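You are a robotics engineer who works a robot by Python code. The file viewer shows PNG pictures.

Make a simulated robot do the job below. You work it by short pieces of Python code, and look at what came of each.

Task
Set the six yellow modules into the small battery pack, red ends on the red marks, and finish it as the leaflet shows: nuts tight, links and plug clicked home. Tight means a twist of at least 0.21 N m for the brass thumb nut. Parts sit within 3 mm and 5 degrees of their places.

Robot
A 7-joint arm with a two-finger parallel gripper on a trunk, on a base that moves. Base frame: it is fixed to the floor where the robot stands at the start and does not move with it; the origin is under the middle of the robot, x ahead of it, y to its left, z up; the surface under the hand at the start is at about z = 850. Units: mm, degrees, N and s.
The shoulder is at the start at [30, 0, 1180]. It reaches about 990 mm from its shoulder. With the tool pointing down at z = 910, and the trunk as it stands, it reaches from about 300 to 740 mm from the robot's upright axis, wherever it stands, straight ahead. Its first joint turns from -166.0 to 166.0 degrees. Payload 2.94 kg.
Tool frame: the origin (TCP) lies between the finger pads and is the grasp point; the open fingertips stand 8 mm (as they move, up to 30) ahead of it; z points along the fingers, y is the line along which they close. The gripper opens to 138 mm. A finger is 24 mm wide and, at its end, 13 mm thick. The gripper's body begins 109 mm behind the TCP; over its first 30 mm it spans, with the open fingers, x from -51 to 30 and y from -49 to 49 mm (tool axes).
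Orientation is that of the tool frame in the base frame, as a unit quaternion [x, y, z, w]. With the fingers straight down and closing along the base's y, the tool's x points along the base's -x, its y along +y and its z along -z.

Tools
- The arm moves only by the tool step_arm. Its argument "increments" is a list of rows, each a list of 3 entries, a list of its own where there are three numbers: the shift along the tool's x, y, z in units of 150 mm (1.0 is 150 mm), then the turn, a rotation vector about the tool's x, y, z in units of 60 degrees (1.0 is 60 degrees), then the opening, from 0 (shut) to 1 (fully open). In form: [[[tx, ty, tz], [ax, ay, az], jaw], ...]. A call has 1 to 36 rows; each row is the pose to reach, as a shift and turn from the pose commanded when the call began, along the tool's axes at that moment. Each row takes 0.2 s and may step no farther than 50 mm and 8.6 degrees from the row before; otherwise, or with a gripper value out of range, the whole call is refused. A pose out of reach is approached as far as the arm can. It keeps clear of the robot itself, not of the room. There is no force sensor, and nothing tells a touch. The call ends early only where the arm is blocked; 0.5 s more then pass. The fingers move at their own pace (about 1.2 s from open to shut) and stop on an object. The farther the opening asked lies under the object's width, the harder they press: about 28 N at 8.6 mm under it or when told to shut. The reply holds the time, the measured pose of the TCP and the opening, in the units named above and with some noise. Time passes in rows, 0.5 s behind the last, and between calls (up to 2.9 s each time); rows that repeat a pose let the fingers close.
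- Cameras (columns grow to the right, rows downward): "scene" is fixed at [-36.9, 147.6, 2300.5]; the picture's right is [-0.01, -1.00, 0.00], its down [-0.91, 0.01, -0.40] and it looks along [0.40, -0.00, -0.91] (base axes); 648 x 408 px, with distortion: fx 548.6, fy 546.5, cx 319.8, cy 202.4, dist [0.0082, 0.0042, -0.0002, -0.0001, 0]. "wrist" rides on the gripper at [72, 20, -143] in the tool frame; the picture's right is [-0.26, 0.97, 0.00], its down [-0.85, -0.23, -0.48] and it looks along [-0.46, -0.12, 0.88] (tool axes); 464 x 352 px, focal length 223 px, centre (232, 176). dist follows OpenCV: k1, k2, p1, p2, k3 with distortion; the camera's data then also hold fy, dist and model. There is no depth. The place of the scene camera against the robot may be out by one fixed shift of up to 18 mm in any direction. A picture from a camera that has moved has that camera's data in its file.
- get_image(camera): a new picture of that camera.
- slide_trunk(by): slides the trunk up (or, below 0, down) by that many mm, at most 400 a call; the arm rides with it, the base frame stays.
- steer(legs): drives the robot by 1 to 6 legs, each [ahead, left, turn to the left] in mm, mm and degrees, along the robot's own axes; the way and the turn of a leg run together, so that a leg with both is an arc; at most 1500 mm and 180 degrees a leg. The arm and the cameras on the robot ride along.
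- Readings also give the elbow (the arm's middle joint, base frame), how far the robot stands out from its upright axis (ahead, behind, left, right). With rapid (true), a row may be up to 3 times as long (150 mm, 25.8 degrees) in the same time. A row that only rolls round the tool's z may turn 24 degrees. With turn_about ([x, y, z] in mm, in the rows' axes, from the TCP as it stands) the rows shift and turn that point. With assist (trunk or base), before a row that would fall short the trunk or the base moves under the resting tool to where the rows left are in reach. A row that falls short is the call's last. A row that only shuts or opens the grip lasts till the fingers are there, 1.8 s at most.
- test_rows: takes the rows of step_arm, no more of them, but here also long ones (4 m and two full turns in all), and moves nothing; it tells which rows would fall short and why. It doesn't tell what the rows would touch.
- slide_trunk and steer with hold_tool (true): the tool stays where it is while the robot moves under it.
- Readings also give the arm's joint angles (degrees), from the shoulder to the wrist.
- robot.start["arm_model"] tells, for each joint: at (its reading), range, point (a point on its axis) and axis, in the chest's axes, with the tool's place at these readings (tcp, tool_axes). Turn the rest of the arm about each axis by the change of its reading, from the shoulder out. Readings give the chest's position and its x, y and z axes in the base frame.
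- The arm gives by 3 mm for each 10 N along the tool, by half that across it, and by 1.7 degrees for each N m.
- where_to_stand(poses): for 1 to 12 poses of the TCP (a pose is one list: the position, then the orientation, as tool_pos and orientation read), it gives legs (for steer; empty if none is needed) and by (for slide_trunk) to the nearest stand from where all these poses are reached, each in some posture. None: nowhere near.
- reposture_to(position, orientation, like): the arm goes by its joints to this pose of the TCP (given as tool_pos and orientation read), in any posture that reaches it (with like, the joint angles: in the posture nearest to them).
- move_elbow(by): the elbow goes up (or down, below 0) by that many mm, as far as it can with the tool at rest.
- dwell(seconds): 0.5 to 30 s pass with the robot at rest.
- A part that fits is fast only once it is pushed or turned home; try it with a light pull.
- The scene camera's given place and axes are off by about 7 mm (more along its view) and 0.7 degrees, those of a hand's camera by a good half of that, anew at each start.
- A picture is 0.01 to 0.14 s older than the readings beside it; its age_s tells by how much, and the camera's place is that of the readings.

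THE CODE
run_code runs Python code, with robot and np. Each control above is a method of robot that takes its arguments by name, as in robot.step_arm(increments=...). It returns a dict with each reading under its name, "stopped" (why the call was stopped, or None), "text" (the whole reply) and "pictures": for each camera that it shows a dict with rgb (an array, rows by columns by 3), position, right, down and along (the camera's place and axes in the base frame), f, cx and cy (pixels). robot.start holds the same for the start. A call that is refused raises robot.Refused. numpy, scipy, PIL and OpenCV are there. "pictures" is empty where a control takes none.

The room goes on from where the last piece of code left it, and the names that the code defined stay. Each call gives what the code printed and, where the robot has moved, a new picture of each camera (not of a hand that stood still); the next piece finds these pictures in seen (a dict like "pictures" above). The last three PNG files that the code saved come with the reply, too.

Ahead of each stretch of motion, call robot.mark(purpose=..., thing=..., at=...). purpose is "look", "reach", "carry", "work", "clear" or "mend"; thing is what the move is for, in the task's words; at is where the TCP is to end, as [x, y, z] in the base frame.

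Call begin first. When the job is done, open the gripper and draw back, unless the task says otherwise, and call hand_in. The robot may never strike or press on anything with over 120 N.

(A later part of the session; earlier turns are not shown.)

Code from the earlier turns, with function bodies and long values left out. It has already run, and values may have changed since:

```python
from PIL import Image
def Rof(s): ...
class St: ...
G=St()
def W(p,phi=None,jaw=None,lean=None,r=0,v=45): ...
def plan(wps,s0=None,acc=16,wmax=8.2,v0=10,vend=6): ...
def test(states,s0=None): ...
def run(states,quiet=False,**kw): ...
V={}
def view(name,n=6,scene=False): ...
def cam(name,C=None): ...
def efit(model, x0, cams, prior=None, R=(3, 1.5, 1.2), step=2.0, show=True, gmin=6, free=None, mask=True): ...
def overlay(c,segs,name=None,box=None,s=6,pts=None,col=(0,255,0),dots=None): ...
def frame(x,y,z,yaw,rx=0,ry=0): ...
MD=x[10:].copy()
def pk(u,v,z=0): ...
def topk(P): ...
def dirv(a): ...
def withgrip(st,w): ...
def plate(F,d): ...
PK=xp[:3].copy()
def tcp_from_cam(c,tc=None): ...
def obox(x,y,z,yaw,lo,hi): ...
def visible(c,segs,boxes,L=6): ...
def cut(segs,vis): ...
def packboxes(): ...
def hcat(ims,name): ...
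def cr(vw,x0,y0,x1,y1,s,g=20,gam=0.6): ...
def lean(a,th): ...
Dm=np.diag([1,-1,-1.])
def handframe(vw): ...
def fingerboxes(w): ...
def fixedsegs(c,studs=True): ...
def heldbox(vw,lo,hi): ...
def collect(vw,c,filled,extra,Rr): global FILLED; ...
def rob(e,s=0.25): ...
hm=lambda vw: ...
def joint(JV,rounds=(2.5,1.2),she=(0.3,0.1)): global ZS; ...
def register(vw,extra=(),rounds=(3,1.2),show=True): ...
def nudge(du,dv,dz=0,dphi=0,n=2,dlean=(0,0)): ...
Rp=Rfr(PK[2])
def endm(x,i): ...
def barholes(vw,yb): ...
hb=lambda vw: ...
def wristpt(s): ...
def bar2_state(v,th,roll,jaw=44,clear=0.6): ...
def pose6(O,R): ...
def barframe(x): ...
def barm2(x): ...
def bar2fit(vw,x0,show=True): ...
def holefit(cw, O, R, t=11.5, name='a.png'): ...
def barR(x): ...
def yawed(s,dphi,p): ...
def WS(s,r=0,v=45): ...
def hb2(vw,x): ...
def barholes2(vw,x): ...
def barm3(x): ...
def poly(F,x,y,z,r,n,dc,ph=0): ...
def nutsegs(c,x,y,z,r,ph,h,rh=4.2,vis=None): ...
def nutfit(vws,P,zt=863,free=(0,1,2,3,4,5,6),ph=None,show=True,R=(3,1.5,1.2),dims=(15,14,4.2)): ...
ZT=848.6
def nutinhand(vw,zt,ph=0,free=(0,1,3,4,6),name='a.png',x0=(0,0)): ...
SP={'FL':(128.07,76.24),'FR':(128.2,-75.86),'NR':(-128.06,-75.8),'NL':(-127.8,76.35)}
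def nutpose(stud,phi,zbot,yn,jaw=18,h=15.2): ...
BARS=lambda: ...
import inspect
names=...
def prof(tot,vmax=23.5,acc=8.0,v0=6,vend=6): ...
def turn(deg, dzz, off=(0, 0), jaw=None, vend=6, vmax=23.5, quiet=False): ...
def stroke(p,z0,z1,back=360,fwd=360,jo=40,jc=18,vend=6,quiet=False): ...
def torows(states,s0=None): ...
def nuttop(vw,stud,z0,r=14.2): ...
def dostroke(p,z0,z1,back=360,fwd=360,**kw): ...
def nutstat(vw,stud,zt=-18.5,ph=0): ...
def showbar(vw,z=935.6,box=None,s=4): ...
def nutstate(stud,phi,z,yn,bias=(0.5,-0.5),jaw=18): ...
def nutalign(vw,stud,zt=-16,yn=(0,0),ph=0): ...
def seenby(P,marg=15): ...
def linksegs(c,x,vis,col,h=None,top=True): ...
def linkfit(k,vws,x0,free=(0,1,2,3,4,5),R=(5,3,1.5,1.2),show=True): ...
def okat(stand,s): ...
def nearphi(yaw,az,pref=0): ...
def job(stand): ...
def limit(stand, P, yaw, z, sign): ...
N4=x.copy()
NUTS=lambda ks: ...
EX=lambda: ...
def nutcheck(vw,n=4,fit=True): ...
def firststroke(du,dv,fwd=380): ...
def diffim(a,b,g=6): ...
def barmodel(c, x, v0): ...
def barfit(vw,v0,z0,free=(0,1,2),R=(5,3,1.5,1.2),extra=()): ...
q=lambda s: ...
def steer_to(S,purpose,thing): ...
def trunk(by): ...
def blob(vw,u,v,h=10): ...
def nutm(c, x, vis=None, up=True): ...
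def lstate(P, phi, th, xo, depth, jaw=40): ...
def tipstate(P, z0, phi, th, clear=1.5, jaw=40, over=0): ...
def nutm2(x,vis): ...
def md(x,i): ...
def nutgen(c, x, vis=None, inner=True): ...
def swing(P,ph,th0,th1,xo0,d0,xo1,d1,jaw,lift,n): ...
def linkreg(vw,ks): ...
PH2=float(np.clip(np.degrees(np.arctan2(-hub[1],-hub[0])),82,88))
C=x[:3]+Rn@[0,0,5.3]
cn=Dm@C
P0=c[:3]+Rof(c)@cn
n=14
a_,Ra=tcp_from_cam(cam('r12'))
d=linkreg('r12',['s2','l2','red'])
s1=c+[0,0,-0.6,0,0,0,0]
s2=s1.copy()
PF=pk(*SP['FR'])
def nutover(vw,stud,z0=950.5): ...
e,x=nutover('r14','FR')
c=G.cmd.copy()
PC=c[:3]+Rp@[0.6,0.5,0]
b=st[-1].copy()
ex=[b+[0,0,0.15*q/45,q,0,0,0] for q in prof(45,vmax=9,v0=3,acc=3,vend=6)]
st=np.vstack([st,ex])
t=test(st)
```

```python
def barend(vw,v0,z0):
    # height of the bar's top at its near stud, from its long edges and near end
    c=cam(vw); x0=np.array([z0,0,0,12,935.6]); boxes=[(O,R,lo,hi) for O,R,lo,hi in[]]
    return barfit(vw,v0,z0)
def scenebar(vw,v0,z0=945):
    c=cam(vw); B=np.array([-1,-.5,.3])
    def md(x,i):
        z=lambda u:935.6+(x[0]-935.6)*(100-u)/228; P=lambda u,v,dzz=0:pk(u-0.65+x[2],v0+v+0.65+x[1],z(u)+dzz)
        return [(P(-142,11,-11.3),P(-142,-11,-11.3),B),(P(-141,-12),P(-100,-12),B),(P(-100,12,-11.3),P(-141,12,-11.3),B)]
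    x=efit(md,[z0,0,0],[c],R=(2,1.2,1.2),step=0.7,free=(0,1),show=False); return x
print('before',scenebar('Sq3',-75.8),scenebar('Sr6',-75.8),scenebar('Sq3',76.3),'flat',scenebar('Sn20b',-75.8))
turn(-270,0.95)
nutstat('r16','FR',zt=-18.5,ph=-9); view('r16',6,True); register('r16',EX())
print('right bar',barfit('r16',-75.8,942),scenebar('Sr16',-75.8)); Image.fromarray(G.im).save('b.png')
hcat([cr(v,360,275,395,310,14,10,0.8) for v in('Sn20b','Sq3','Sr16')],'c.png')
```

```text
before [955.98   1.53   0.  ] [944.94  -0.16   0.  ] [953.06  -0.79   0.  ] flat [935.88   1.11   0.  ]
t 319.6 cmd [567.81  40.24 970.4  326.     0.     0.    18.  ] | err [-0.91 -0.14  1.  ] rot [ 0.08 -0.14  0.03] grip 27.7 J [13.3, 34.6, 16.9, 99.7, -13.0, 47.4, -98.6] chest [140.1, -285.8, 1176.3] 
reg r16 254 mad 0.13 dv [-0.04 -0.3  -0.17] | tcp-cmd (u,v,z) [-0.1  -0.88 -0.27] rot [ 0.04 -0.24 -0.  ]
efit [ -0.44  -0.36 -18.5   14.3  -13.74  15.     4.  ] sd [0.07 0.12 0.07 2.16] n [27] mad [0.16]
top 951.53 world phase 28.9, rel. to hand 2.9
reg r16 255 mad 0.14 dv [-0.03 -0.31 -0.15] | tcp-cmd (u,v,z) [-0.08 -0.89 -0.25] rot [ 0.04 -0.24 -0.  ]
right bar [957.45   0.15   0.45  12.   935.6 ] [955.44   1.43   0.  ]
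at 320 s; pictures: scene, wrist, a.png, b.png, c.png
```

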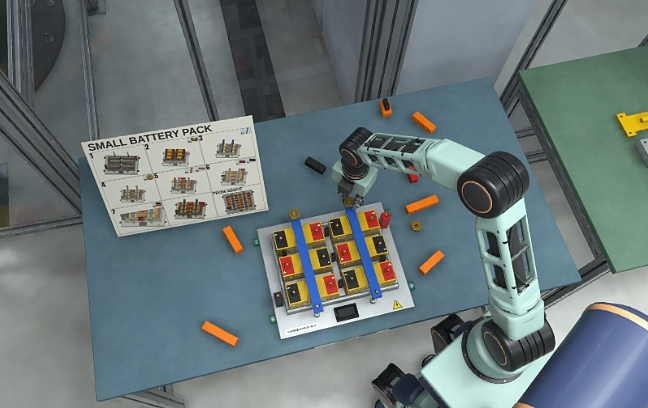

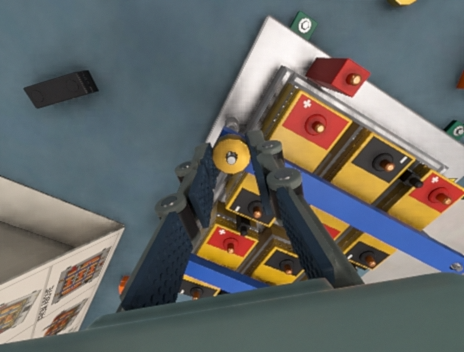

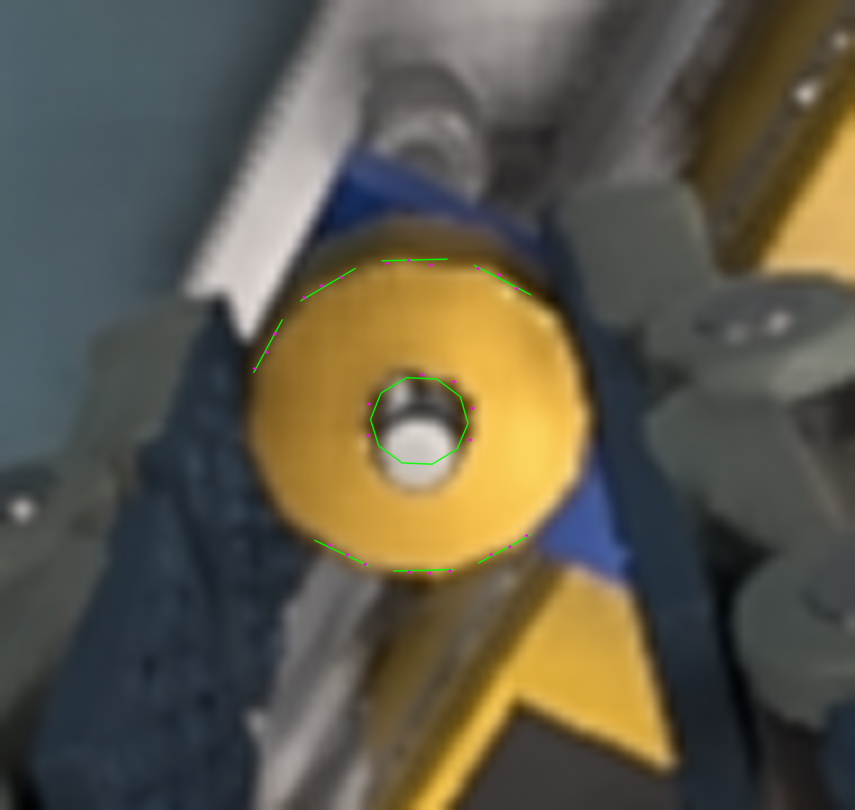

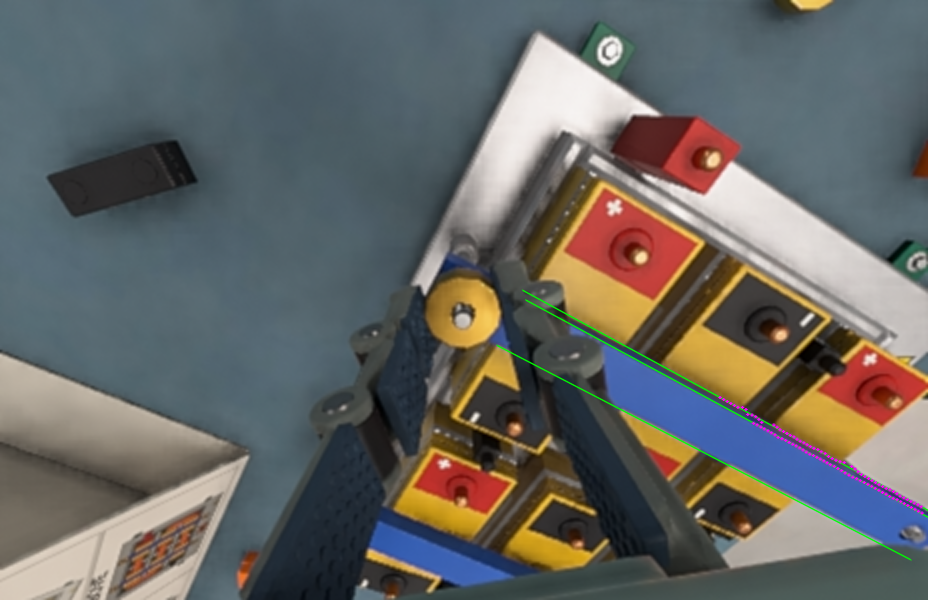

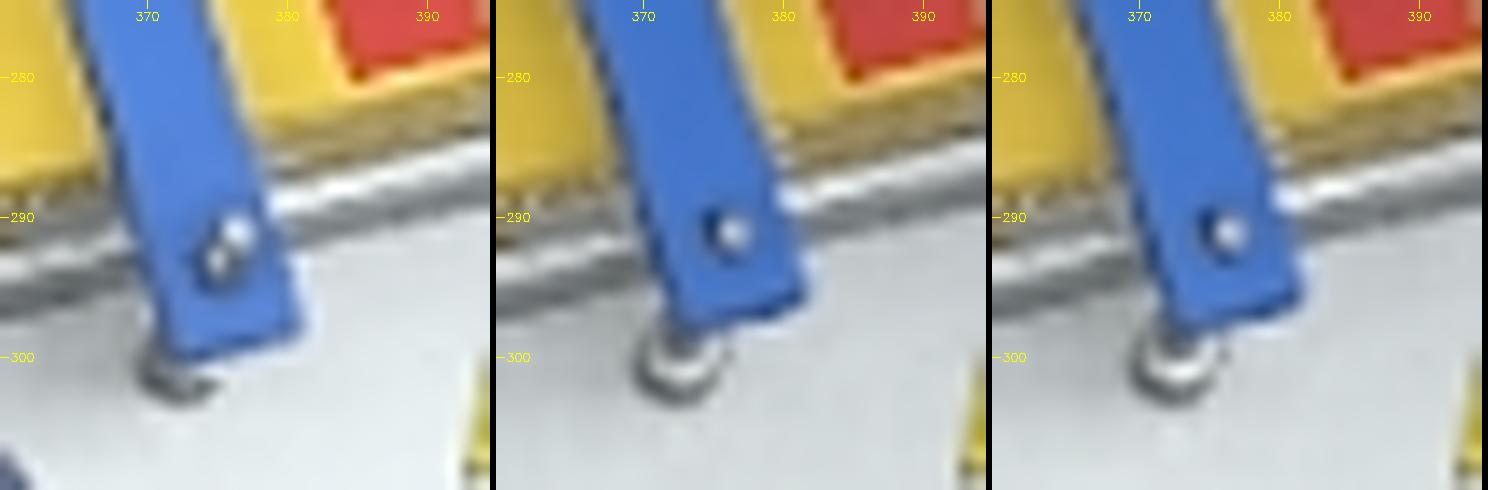

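```python
def barfit2(vw,v0,z0,sn,sf,name=None):
    c=cam(vw); x0=np.array([z0,sn,sf,12,935.6]); O,Rh=handframe(vw)[:2]
    boxes=[(O+Rh@b[0],Rh@b[1],b[2],b[3]) for b in fingerboxes(V[vw]['grip'])]+NUTS(['FL','FR'])+[heldbox(vw,[-19,-16,-33],[16,16,-12])]
    vis=visible(c,barmodel(c,x0,v0),boxes,L=6)
    if sum(b-a for j,a,b in vis)<0.3: return None
    md=lambda x,i:cut(barmodel(c,x,v0),vis)
    x=efit(md,x0,[c],R=(5,3,1.5,1.2),free=(0,),show=False,mask=False); G.im=overlay(c,md(x,0),box=[0,0,464,300],s=1,dots=G.D[0][:,2:4]); return round(x[0],1),len(G.D[0])
for vw in('n5','n8','n9','n10','n11','n12','n13','n14','n15','n16','n17','n18','n19','n20','p2','p7','p9','q4','q8','r15','r16'):
    print(vw,int(V[vw]['cmd'][3]),'left',barfit2(vw,76.3,940,-2.0,-0.6),barfit2(vw,76.3,948,-2.0,-0.6),'right',barfit2(vw,-75.8,940,0.1,0.6),barfit2(vw,-75.8,952,0.1,0.6))
for vw in('p3','p4','p5','p6','p8','p10','p11','p12','p13'):
    print(vw,int(V[vw]['cmd'][3]),'right',barfit2(vw,-75.8,940,0.1,0.6),barfit2(vw,-75.8,952,0.1,0.6))
```

```text
n5 356 left None None right (np.float64(934.4), 245) (np.float64(934.4), 244)
n8 356 left None (np.float64(941.5), 14) right (np.float64(934.3), 217) (np.float64(934.3), 208)
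n9 356 left (np.float64(942.8), 14) (np.float64(942.8), 14) right (np.float64(934.7), 211) (np.float64(934.7), 204)
n10 176 left (np.float64(928.6), 130) (np.float64(928.6), 130) right (np.float64(935.7), 128) (np.float64(935.7), 128)
n11 -4 left (np.float64(939.9), 14) (np.float64(939.9), 14) right (np.float64(934.0), 211) (np.float64(934.1), 205)
n12 356 left (np.float64(941.6), 41) (np.float64(941.6), 41) right (np.float64(934.5), 213) (np.float64(934.5), 205)
n13 -4 left None None right (np.float64(934.6), 203) (np.float64(934.6), 193)
n14 -4 left None None right (np.float64(934.2), 203) (np.float64(934.3), 195)
n15 20 left (np.float64(949.4), 104) (np.float64(949.2), 103) right (np.float64(934.9), 191) (np.float64(935.0), 183)
n16 242 left (np.float64(948.9), 125) (np.float64(948.6), 125) right (np.float64(904.3), 1) (np.float64(904.4), 1)
n17 122 left (np.float64(941.7), 223) (np.float64(941.7), 223) right (np.float64(934.9), 160) (np.float64(947.7), 40)
n18 2 left (np.float64(957.3), 35) (np.float64(956.7), 40) right (np.float64(934.6), 249) (np.float64(934.5), 234)
n19 -13 left (np.float64(940.3), 16) (np.float64(941.1), 14) right (np.float64(934.1), 120) (np.float64(934.1), 120)
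n20 -13 left (np.float64(954.6), 18) (np.float64(954.6), 18) right (np.float64(934.0), 121) (np.float64(934.0), 121)
p2 350 left (np.float64(951.4), 39) (np.float64(951.4), 39) right None None
p7 -10 left (np.float64(951.8), 10) (np.float64(951.9), 10) right None None
p9 10 left (np.float64(952.1), 62) (np.float64(952.1), 62) right (np.float64(963.7), 54) (np.float64(963.7), 54)
q4 431 left (np.float64(946.8), 181) (np.float64(946.8), 182) right (np.float64(936.0), 70) (np.float64(953.5), 187)
q8 56 left (np.float64(945.0), 181) (np.float64(944.9), 175) right (np.float64(937.0), 72) (np.float64(953.4), 189)
r15 56 left (np.float64(951.4), 221) (np.float64(951.4), 221) right None None
r16 326 left (np.float64(949.8), 75) (np.float64(949.8), 76) right (np.float64(956.7), 225) (np.float64(956.7), 225)
p3 350 right None None
p4 -10 right None None
p5 -10 right None None
p6 -10 right None None
p8 80 right (np.float64(947.6), 172) (np.float64(947.6), 172)
p10 -2 right (np.float64(957.7), 20) (np.float64(957.7), 20)
p11 -24 right (np.float64(958.0), 98) (np.float64(958.0), 99)
p12 -34 right (np.float64(958.1), 213) (np.float64(958.1), 214)
p13 -34 right (np.float64(957.5), 138) (np.float64(957.6), 139)
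at 320 s; pictures: none, as the robot has not moved
```

```python
turn(-84,0.3); print(G.last["joints allow a turn about the tool's z of"])
view('r17',4,True); print('right bar',scenebar('Sr17',-75.8,952))
FRPHI=G.cmd[3]
c=G.cmd.copy(); PL=pk(*SP['FL'])+Rp@[0.5,0.4,0]; az=np.degrees(np.arctan2(*(PL[:2]-G.base[:2])[::-1])); print('az',az)
```

```text
t 321.1 cmd [567.81  40.24 970.7  410.     0.     0.    18.  ] | err [-0.91  0.16  1.  ] rot [ 0.05 -0.1   0.31] grip 27.7 J [30.2, 40.4, 40.7, 99.6, -32.4, 52.3, -168.2] chest [139.9, -285.9, 1176.2] 
[360.0, -20.0]
right bar [955.31   1.41   0.  ]
az 50.195662915924125
at 321 s; pictures: scene, wrist
```

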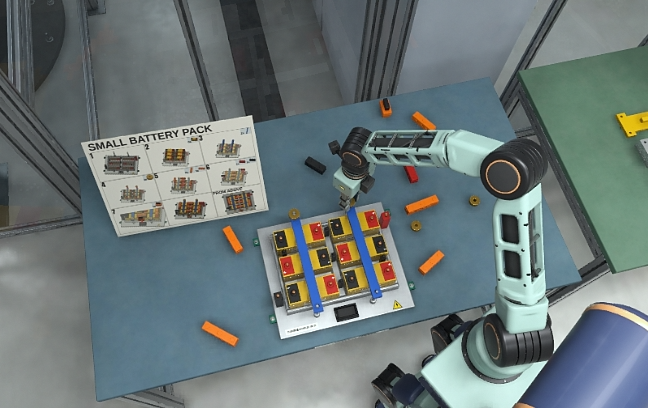

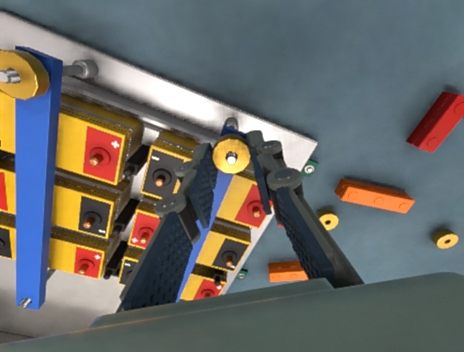

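```python
c=G.cmd.copy(); PB=pk(-92+0.5,-75.8+0.5)
robot.mark(purpose='clear',thing='brass thumb nut',at=[float(c[0]),float(c[1]),1010.])
s=c.copy(); s[6]=42; run([s],quiet=True)
robot.mark(purpose='mend',thing='blue bar',at=[float(PB[0]),float(PB[1]),966.])
st=plan([W([c[0],c[1],1012],r=22,v=30),W([PB[0],PB[1],1012],phi=403,jaw=1,r=18),W([PB[0],PB[1],988],v=14),W([PB[0],PB[1],980.5],v=3)],vend=2.5)
st[st[:,2]>1005,6]=np.minimum(st[st[:,2]>1005,6],42)
t=test(st); assert 'every row' in t['text']; run(st); view('r18',6,True); e=register('r18',EX())
print('right bar',scenebar('Sr18',-75.8,950))
hcat([cr('Sr18',350,265,400,315,14,10,0.8),cr('r18',170,90,310,230,5,20,0.8)],'a.png')
```

```text
11 rows: every row is in reach
t 324.4 cmd [353.22  -9.55 980.5  403.     0.     0.     1.  ] | err [-0.02 -1.55 -0.2 ] rot [-0.19  0.17  0.07] grip 0.2 J [34.9, 16.9, 55.2, 136.1, -23.4, 36.7, -146.8] chest [140.2, -285.8, 1176.3] 
Traceback (most recent call last):
  File "code64", line 4, in register
    data=collect(vw,cam(vw),MK,extra,Rr)
  File "code63", line 37, in collect
    res=[]; e=edgepts(c,fixedsegs(c),Rr,boxes=bx+list(extra),step=4)
                        ~~~~~~~~~^^^
  File "code63", line 30, in fixedsegs
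    F=frame(*PK[:2],0,PK[2]); s=marks(F,PD,ZF)+plate(F,PL)
                                               ~~~~~^^^^^^
  File "code20", line 22, in plate
    u0,u1,hv,z=d; return rect(F,u0,u1,-hv,hv,z,np.array([1,.8,.7]),4)
    ^^^^^^^^^^
ValueError: not enough values to unpack (expected 4, got 3)
at 325 s; pictures: scene, wrist
```

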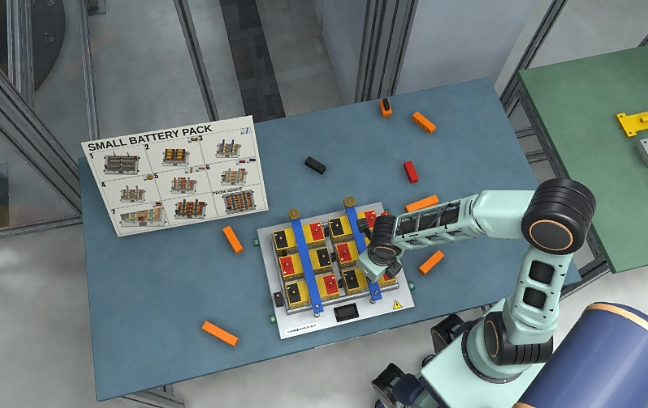

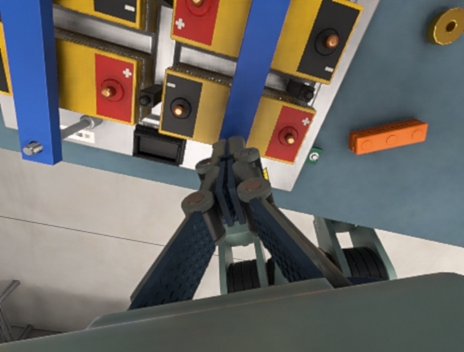

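```python
PFL=PL.copy()
import types
used={}
for n,f in list(globals().items()):
    if isinstance(f,types.FunctionType):
        def names(co):
            s=set(co.co_names)
            for k in co.co_consts:
                if isinstance(k,types.CodeType): s|=names(k)
            return s
        for g in names(f.__code__):
            if g in globals() and not callable(globals()[g]) and not isinstance(globals()[g],types.ModuleType): used.setdefault(g,[]).append(n)
print({k:v[:4] for k,v in used.items()})
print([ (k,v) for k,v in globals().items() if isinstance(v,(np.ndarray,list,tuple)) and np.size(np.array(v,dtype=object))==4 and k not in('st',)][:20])
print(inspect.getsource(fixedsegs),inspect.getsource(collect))
```

```text
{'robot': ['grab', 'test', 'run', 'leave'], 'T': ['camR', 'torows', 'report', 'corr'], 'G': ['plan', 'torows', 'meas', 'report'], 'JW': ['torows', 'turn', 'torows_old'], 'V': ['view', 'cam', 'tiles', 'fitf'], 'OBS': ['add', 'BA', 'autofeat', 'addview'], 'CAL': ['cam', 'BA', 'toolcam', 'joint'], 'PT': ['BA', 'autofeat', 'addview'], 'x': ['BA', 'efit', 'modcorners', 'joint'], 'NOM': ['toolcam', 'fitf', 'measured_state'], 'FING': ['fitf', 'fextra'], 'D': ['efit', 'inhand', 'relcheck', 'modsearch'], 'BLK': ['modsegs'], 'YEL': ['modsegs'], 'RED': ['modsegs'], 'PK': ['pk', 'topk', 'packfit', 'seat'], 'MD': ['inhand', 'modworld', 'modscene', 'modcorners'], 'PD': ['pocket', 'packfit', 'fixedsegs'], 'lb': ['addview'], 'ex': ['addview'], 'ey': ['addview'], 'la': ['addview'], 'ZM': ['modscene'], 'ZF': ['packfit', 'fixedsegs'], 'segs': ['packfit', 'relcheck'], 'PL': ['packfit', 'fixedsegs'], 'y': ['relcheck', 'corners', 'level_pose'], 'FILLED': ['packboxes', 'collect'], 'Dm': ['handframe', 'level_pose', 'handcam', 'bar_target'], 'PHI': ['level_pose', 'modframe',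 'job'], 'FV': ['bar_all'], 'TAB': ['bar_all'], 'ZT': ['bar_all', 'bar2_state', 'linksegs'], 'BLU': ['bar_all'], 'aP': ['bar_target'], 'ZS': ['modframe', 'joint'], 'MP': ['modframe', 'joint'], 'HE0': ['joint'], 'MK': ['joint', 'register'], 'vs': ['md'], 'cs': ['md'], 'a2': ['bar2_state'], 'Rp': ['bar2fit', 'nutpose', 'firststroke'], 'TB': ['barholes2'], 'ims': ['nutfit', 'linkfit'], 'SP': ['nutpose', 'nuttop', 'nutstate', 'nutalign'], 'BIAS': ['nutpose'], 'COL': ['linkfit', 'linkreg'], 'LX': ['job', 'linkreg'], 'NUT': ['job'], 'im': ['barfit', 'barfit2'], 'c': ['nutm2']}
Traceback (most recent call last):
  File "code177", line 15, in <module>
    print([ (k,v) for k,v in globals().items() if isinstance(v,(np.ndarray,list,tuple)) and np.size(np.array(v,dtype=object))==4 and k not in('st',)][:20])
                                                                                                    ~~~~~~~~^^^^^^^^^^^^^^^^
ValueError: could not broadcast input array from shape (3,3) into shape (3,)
at 325 s; pictures: none, as the robot has not moved
```

```python
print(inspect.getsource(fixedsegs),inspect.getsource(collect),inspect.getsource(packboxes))
vws=['q3','q4','q8','n10','n15','n17','p2','p9','p13','r14','r16','q5','n16','p8']
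cs=[cam(v) for v in vws]; F=frame(*PK[:2],0,PK[2])
x0=np.array([-163,150,180,855.])
visb=[]
for v,c in zip(vws,cs):
    O,Rh=handframe(v)[:2]
    boxes=[(O+Rh@b[0],Rh@b[1],b[2],b[3]) for b in fingerboxes(V[v]['grip'])]+EX()+[heldbox(v,[-19,-16,-33],[16,16,-12]),obox(*pk(0,0),PK[2],[-112,-150,856],[112,150,926]),obox(*pk(74,-165),PK[2],[-12,-12,856],[12,12,936]),obox(*pk(-74,165),PK[2],[-12,-12,856],[12,12,936]),obox(*pk(-141,0),PK[2],[-20,-32,856],[20,32,886])]
    visb.append(visible(c,plate(F,x0),boxes,L=8))
x=efit(lambda x,i:cut(plate(F,x),visb[i]),x0,cs,R=(12,8,5,3,1.5,1.2),step=3,mask=False,gmin=12)
PL=x.copy()
hcat([overlay(cs[i],plate(F,x),box=[0,0,464,352],s=1) for i in(0,2,6,9)],'a.png')
```

```text
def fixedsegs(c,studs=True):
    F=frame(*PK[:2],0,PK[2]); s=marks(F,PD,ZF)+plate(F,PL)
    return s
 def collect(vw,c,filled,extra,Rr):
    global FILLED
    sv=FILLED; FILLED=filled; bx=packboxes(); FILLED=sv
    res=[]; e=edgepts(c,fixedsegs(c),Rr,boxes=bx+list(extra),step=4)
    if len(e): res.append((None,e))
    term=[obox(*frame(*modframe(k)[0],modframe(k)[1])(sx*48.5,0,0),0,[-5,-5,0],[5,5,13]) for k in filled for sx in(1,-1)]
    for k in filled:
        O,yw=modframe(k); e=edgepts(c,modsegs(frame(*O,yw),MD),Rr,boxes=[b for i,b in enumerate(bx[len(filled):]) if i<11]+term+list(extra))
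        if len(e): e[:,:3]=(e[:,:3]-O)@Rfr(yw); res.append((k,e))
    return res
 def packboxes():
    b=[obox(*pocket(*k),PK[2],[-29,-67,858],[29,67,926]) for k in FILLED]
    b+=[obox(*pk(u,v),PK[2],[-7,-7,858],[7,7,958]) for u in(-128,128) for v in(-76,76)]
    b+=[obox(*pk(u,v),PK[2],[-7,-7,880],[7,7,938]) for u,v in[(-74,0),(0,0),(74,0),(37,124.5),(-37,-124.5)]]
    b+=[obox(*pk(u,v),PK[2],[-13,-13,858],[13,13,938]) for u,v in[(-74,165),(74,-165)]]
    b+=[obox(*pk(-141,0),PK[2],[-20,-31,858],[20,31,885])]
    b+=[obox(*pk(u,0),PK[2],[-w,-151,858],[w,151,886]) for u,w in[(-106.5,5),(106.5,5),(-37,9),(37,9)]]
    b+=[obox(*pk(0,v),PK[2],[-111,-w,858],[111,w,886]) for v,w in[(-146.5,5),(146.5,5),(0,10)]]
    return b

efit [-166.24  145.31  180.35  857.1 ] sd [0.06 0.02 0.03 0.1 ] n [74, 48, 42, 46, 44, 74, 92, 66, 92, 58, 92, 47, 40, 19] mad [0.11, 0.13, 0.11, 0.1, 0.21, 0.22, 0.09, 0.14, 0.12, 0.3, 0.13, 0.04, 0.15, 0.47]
at 325 s; pictures: a.png
```

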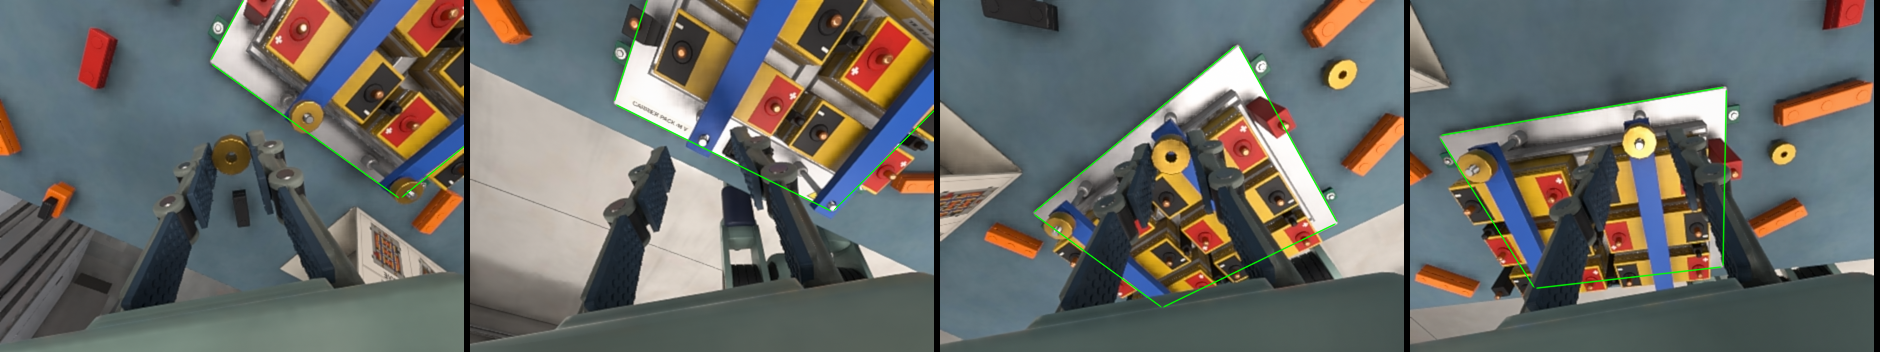

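```python
e=register('r18',EX()); print(MD)
print('right bar',scenebar('Sr18',-75.8,940),scenebar('Sr18',-75.8,950), barfit2('r18',-75.8,940,0.1,0.6),'left',barfit2('r18',76.3,948,-2,-0.6),scenebar('Sr18',76.3,950))
hcat([cr(v,360,275,395,310,14,10,0.8) for v in('Sn20b','Sr17','Sr18')],'a.png')
```

```text
reg r18 389 mad 0.18 dv [0.95 0.34 0.14] | tcp-cmd (u,v,z) [ 0.8   0.29 -0.62] rot [-0.1   0.24  0.05]
[34.34 62.85 23.79]
right bar [937.04   0.     0.  ] [937.04   0.     0.  ] (np.float64(939.7), 111) left (np.float64(951.7), 159) [953.35  -0.63   0.  ]
at 325 s; pictures: a.png
```

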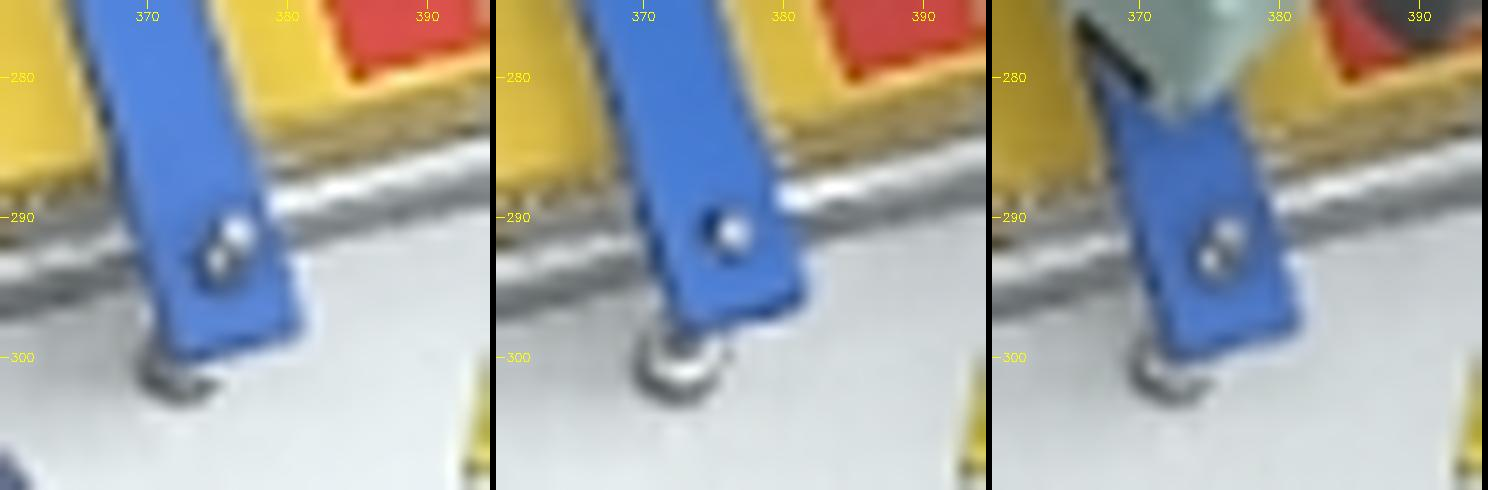

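```python
c=G.cmd.copy(); N4p=N4[:2]
robot.mark(purpose='reach',thing='brass thumb nut',at=[float(N4p[0]),float(N4p[1]),880.6])
st=plan([W([c[0],c[1],1003],r=15,v=25),W([N4p[0]-20,N4p[1]+15,998],phi=368,jaw=48,r=35),W([*N4p,950],phi=364,r=20,v=35),W([*N4p,912],v=20)],wmax=8.3)
print([ (round(a[0]),round(a[1]),round(a[2])) for a in map(topk,st[:,:3])]); t=test(st); assert 'every row' in t['text']; run(st); view('s0',6)
y=nutinhand('s0',863.8-911.7,ph=7,name='b.png')
```

```text
[(-90, -77, 996), (-74, -98, 1002), (-49, -130, 1001), (-23, -163, 1000), (3, -196, 999), (27, -227, 994), (43, -246, 971), (49, -253, 944), (50, -254, 924), (50, -254, 912)]
10 rows: every row is in reach
t 327.0 cmd [ 531.06 -151.78  912.    364.      0.      0.     48.  ] | err [-1.16 -0.62  1.6 ] rot [ 0.11  0.   -0.22] grip 47.7 J [47.5, 30.8, 31.0, 125.9, -30.9, 30.8, -139.0] chest [140.2, -285.8, 1176.3] 
efit [  0.1    0.91 -47.9   14.36   5.64  15.     4.25] sd [0.07 0.07 0.06 2.   0.1 ] n [38] mad [0.07]
at 327 s; pictures: scene, wrist, b.png
```

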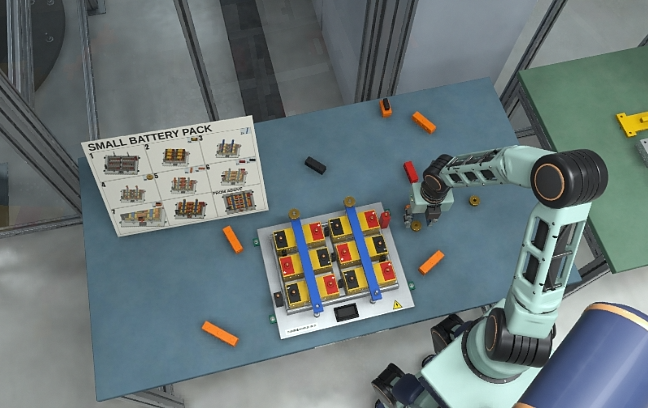

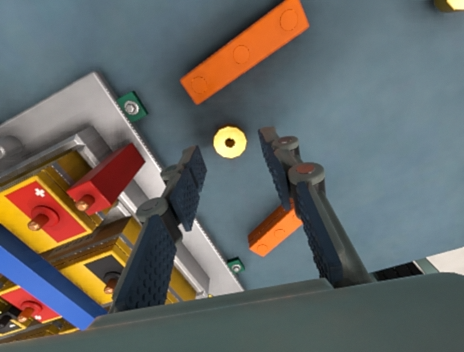

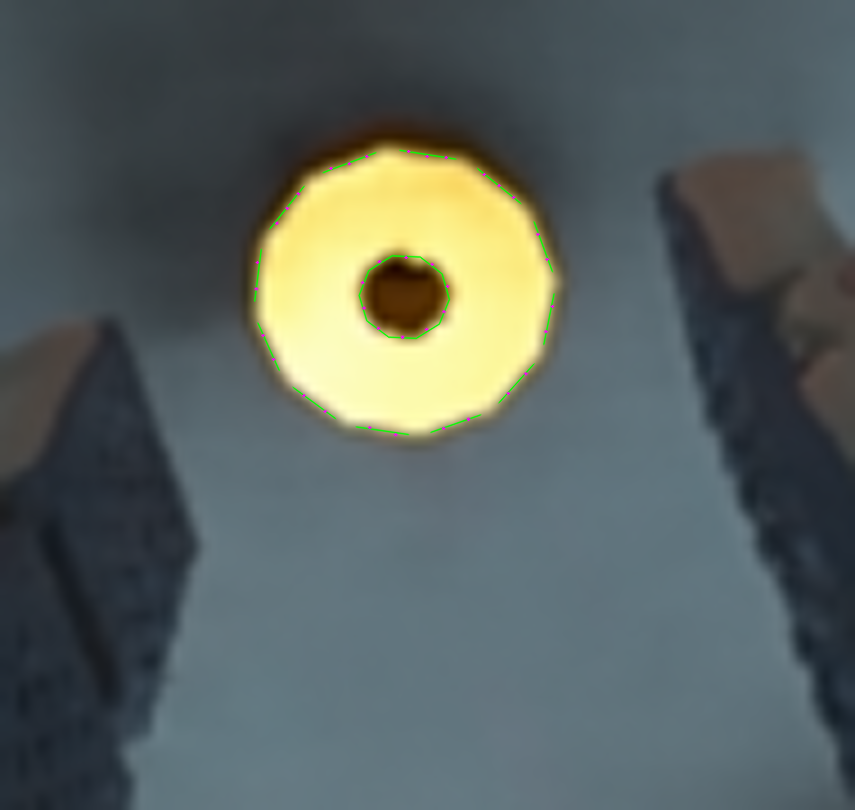

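```python
c=G.cmd.copy(); p=np.r_[c[:2]+0.6*dirv(c[3]+90)[:2],880.3]
st=plan([W(p,phi=362.5,jaw=41,v=16)],vend=4); run(withgrip(st,18)); view('s1',6)
y=nutinhand('s1',-16,ph=7,name='a.png'); YN=np.r_[y[:2],-16]
assert abs(y[0])<2 and 26.5<G.last['grip_width']<31
s=nutstate('NR',416,992.5,YN,bias=(0.5,0.2)); c=G.cmd.copy()
robot.mark(purpose='carry',thing='brass thumb nut',at=[float(s[0]),float(s[1]),969.5])
st=plan([W([c[0],c[1],985],phi=368,r=40,v=35),W([s[0]+25,s[1]-15,1018],phi=410,r=25,v=40),W(s[:3]+[0,0,12],phi=416,r=6,v=18),W(s[:3],v=5)],wmax=8.3,vend=3)
print([ (round(a[0]),round(a[1]),round(a[2])) for a in map(topk,st[:,:3])])
b=s.copy(); b[2]=969; full=np.vstack([st]+[b-[0,0,0,q,0,0,0] for q in prof(380,acc=11)])[:36]
t=test(full); assert 'every row' in t['text']; run(st)
d,y=nutalign('s2','NR',yn=YN,ph=7); print(G.last["joints allow a turn about the tool's z of"]); view('s2x',4,True); print('right bar',scenebar('Ss2x',-75.8,940),barfit2('s2',-75.8,940,0.1,0.6))
```

```text
t 328.6 cmd [ 531.02 -151.18  880.3   362.5     0.      0.     18.  ] | err [-0.22 -1.02  2.  ] rot [-0.46  0.22  0.14] grip 27.7 J [43.1, 34.9, 26.2, 125.5, -34.7, 27.0, -134.1] chest [140.3, -285.8, 1176.3] 
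efit [  0.47  -0.41 -16.    14.1    7.83  15.     4.46] sd [0.06 0.09 0.06 2.01 0.09] n [31] mad [0.07]
[(50, -253, 898), (50, -253, 929), (48, -252, 964), (30, -234, 988), (3, -208, 995), (-23, -181, 1000), (-50, -155, 1006), (-76, -128, 1011), (-102, -103, 1016), (-118, -87, 1012), (-128, -77, 1004), (-129, -76, 997), (-129, -76, 992)]
31 rows: every row is in reach
t 331.6 cmd [316.67 -18.79 992.5  416.     0.     0.    18.  ] | err [-0.07  0.49 -0.3 ] rot [-0.1  -0.05 -0.05] grip 27.7 J [40.7, 10.3, 64.7, 140.5, -16.2, 36.2, -161.3] chest [140.3, -285.7, 1176.3] 
reg s2 286 mad 0.17 dv [ 0.05 -0.7   1.14] | tcp-cmd (u,v,z) [ 0.73  1.26 -0.34] rot [-0.06 -0.1  -0.01]
efit [  0.41  -0.29 -16.    13.92   7.93  15.     4.54] sd [0.07 0.1  0.06 2.26 0.1 ] n [31] mad [0.14]
nut bottom centre [-127.91  -74.73  961.16] minus stud [0.15 1.07]
[350.0, -60.0]
right bar [934.55   0.08   0.  ] (np.float64(938.7), 157)
at 332 s; pictures: scene, wrist, a.png, b.png
```

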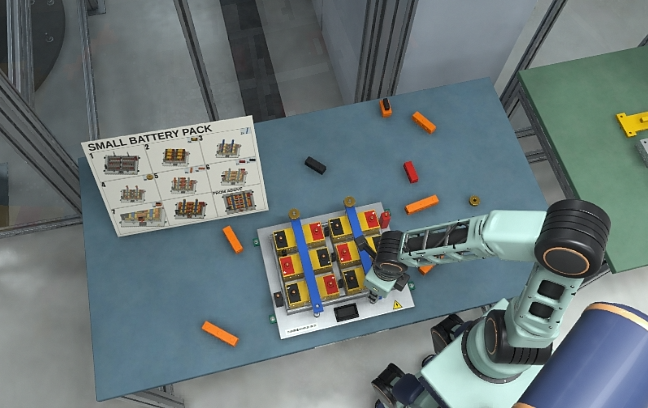

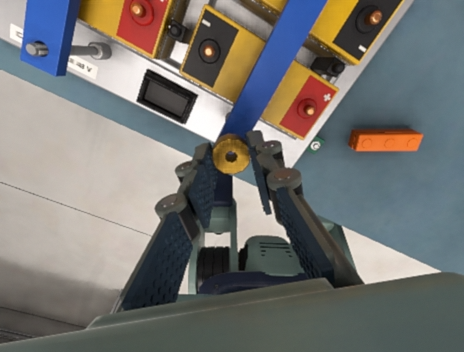

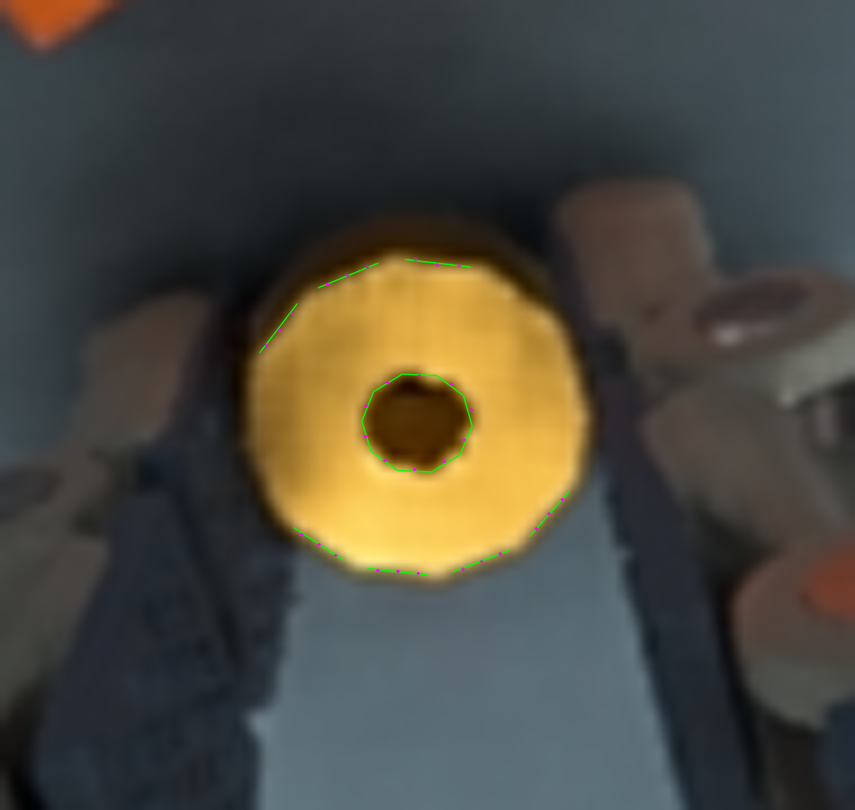

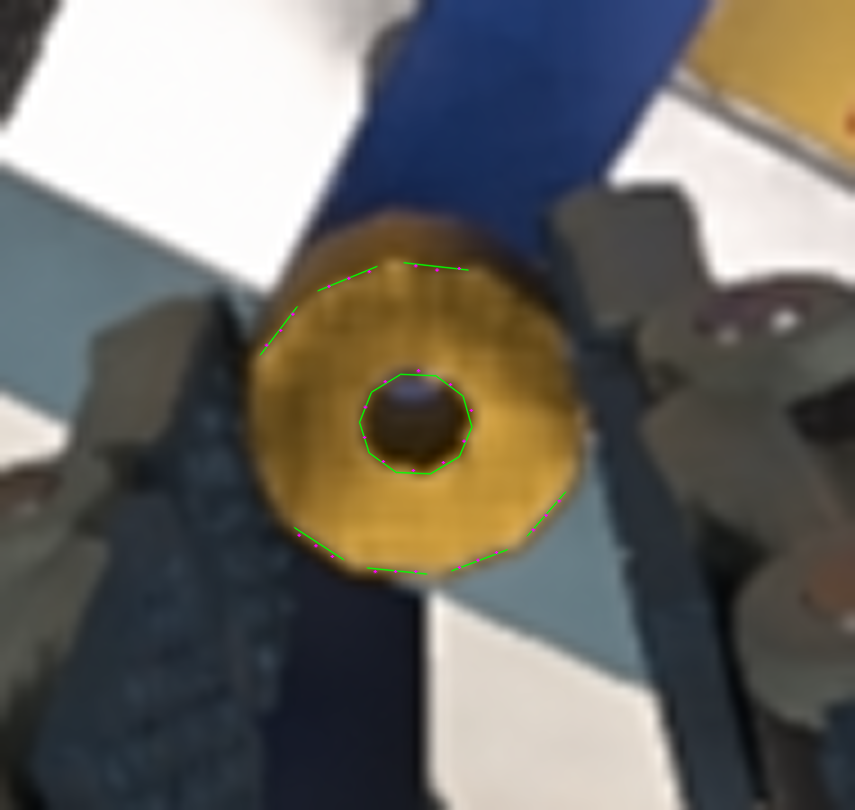

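```python
c=G.cmd.copy(); D=Rp@[-0.1,-0.55,0]
run([c+np.r_[D*f+[0,0,-dzz],0,0,0,0] for f,dzz in((0.8,2.2),(1,4.5),(1,6.7),(1,8.3))])
d,y=nutalign('s3','NR',yn=YN,ph=7)
a_,Ra=tcp_from_cam(cam('s3'))
if a_[2]-G.cmd[2]<0.9 and np.abs(d).max()<1.0:
    c=G.cmd.copy(); D=Rp@[-0.3*d[0],-0.3*d[1],0]; h=c[2]-969.9
    robot.mark(purpose='work',thing='brass thumb nut',at=[float(c[0]),float(c[1]),969.9])
    run([c+np.r_[D*f+[0,0,-g*h],0,0,0,0] for f,g in((0.5,.22),(1,.52),(1,.77),(1,.92),(1,1))])
    d,y=nutalign('s4','NR',yn=YN,ph=7)
```

```text
t 332.5 cmd [316.7  -19.35 984.2  416.     0.     0.    18.  ] | err [ 0.1  -0.25  2.5 ] rot [ 0.11 -0.2  -0.05] grip 27.7 J [39.1, 11.6, 63.0, 141.1, -18.5, 34.8, -159.3] chest [140.5, -285.5, 1176.3] 
reg s3 290 mad 0.17 dv [ 1.35 -0.87  0.62] | tcp-cmd (u,v,z) [1.17 0.54 1.22] rot [ 0.02 -0.16 -0.08]
efit [  0.47  -0.42 -16.    13.92   7.64  15.     4.53] sd [0.06 0.09 0.06 2.14 0.1 ] n [30] mad [0.06]
nut bottom centre [-127.4   -76.01  954.43] minus stud [ 0.66 -0.21]
at 333 s; pictures: scene, wrist, b.png
```

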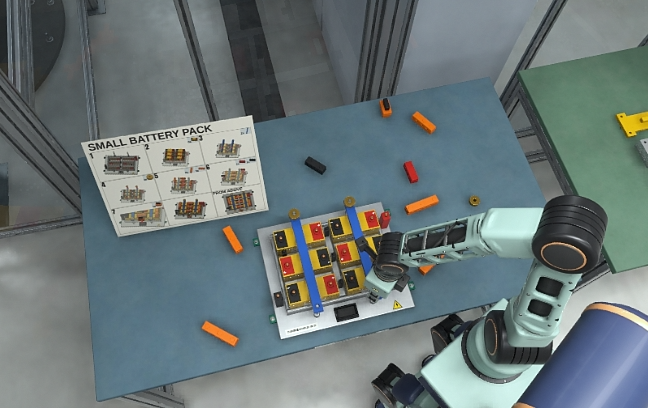

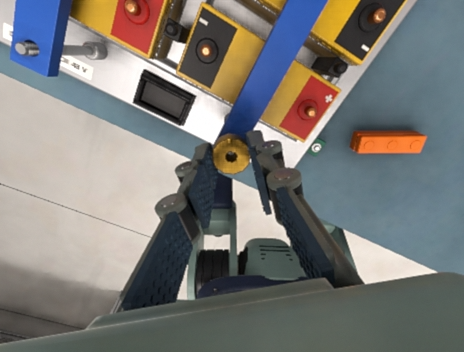

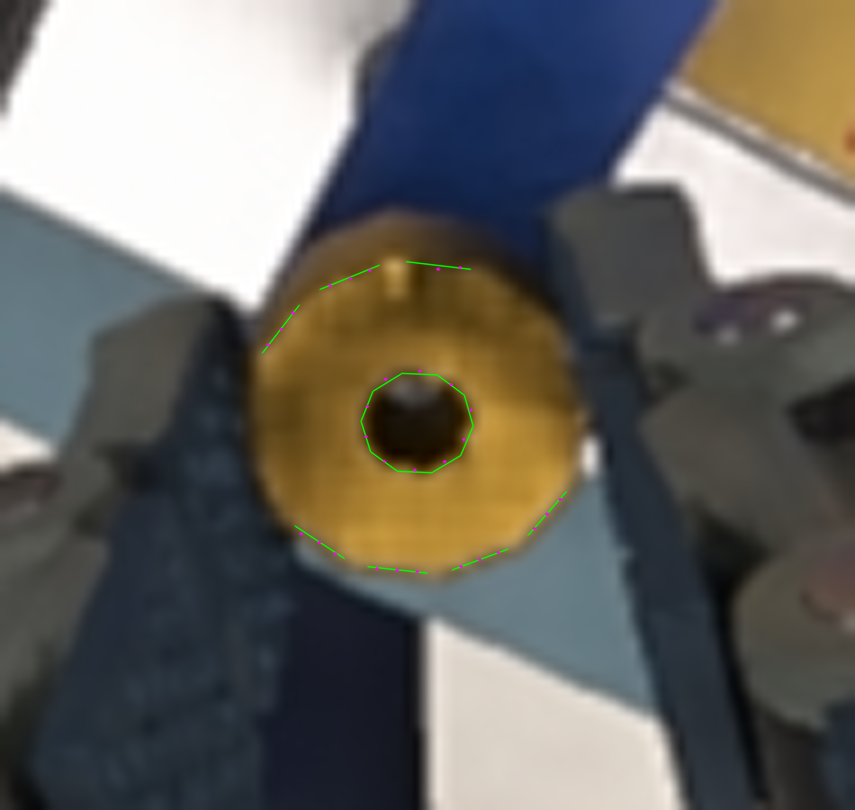

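```python
nudge(-0.3,0.05,-6,n=3)
d,y=nutalign('s4','NR',yn=YN,ph=7)
a_,Ra=tcp_from_cam(cam('s4'))
if a_[2]-G.cmd[2]<1.6 and np.abs(d).max()<1.2:
    c=G.cmd.copy(); h=c[2]-969.6
    robot.mark(purpose='work',thing='brass thumb nut',at=[float(c[0]),float(c[1]),969.6])
    run([c+np.r_[0,0,-g*h,0,0,0,0] for g in(.3,.65,.88,1)])
    d,y=nutalign('s5','NR',yn=YN,ph=7)
```

```text
t 333.4 cmd [316.39 -19.36 978.2  416.     0.     0.    18.  ] | err [0.71 1.06 1.2 ] rot [ 0.01 -0.26 -0.05] grip 27.7 J [37.1, 12.7, 61.4, 141.5, -20.8, 33.9, -156.9] chest [140.6, -285.5, 1176.3] 
reg s4 293 mad 0.13 dv [-0.07 -0.58 -0.28] | tcp-cmd (u,v,z) [1.16 0.51 1.11] rot [ 0.19 -0.34 -0.12]
efit [  0.49  -0.44 -16.    13.93   8.02  15.     4.62] sd [0.06 0.09 0.06 2.18 0.1 ] n [30] mad [0.06]
nut bottom centre [-127.59  -75.9   948.32] minus stud [ 0.47 -0.1 ]
t 334.3 cmd [316.39 -19.36 969.6  416.     0.     0.    18.  ] | err [1.11 0.76 5.1 ] rot [ 0.11 -0.46 -0.21] grip 27.7 J [34.9, 14.2, 59.4, 141.5, -23.3, 33.1, -154.5] chest [139.7, -285.0, 1176.3] 
reg s5 298 mad 0.13 dv [ 1.17  0.62 -0.21] | tcp-cmd (u,v,z) [1.56 0.87 3.99] rot [ 0.1  -0.47 -0.13]
efit [  0.59  -0.33 -16.    13.96   8.4   15.     4.77] sd [0.07 0.08 0.07 2.35 0.08] n [32] mad [0.09]
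nut bottom centre [-127.11  -75.45  942.6 ] minus stud [0.95 0.35]
at 334 s; pictures: scene, wrist, b.png
```

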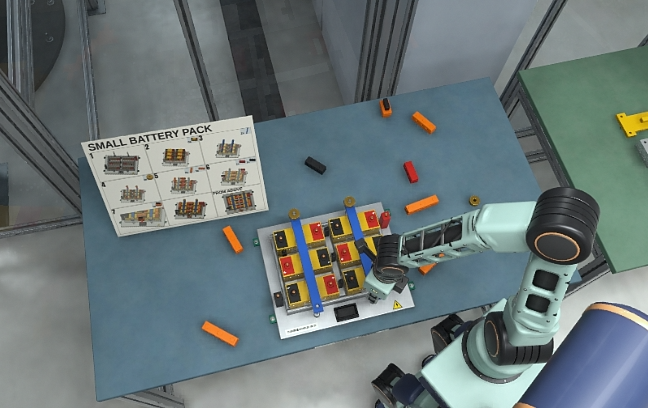

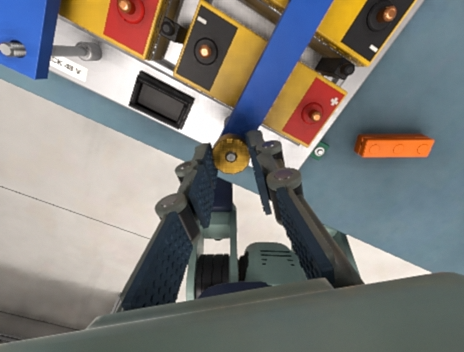

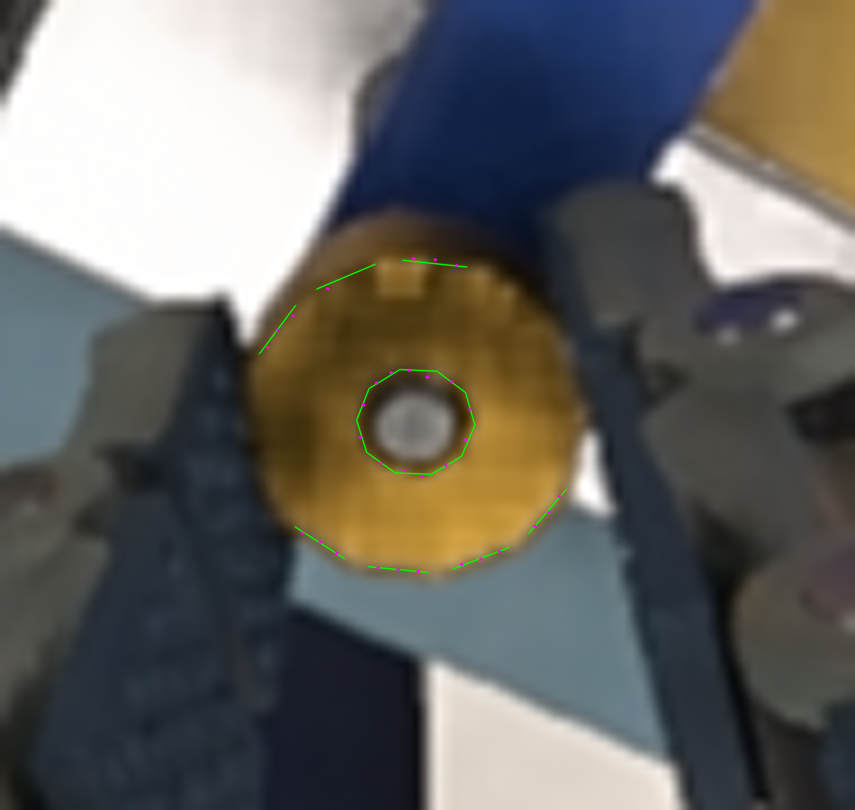

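```python
c=G.cmd.copy(); t=test(np.array([c-[0,0,0,q,0,0,0] for q in prof(370)]))
robot.mark(purpose='work',thing='brass thumb nut',at=[float(c[0]),float(c[1]),968.8])
turn(120,-0.2,(0.4,-0.2),vmax=20)
nutstat('s6','NR',zt=-17,ph=7); print(G.last["joints allow a turn about the tool's z of"])
```

```text
18 rows: every row is in reach
t 336.5 cmd [316.79 -18.7  969.4  296.     0.     0.    18.  ] | err [0.01 1.2  4.  ] rot [ 0.1  -0.06 -0.01] grip 27.7 J [10.9, 9.4, 33.0, 141.2, -9.9, 31.2, -47.9] chest [139.5, -284.7, 1177.4] 
reg s6 356 mad 0.16 dv [ 0.72 -0.57  0.18] | tcp-cmd (u,v,z) [1.57 0.32 3.84] rot [-0.04 -0.1   0.06]
efit [ -0.21  -0.46 -17.    14.22   5.15  15.     4.  ] sd [0.08 0.15 0.09 2.55] n [29] mad [0.34]
top 956.61 world phase 1.0, rel. to hand 5.0
[230.0, -180.0]
at 336 s; pictures: scene, wrist, a.png
```

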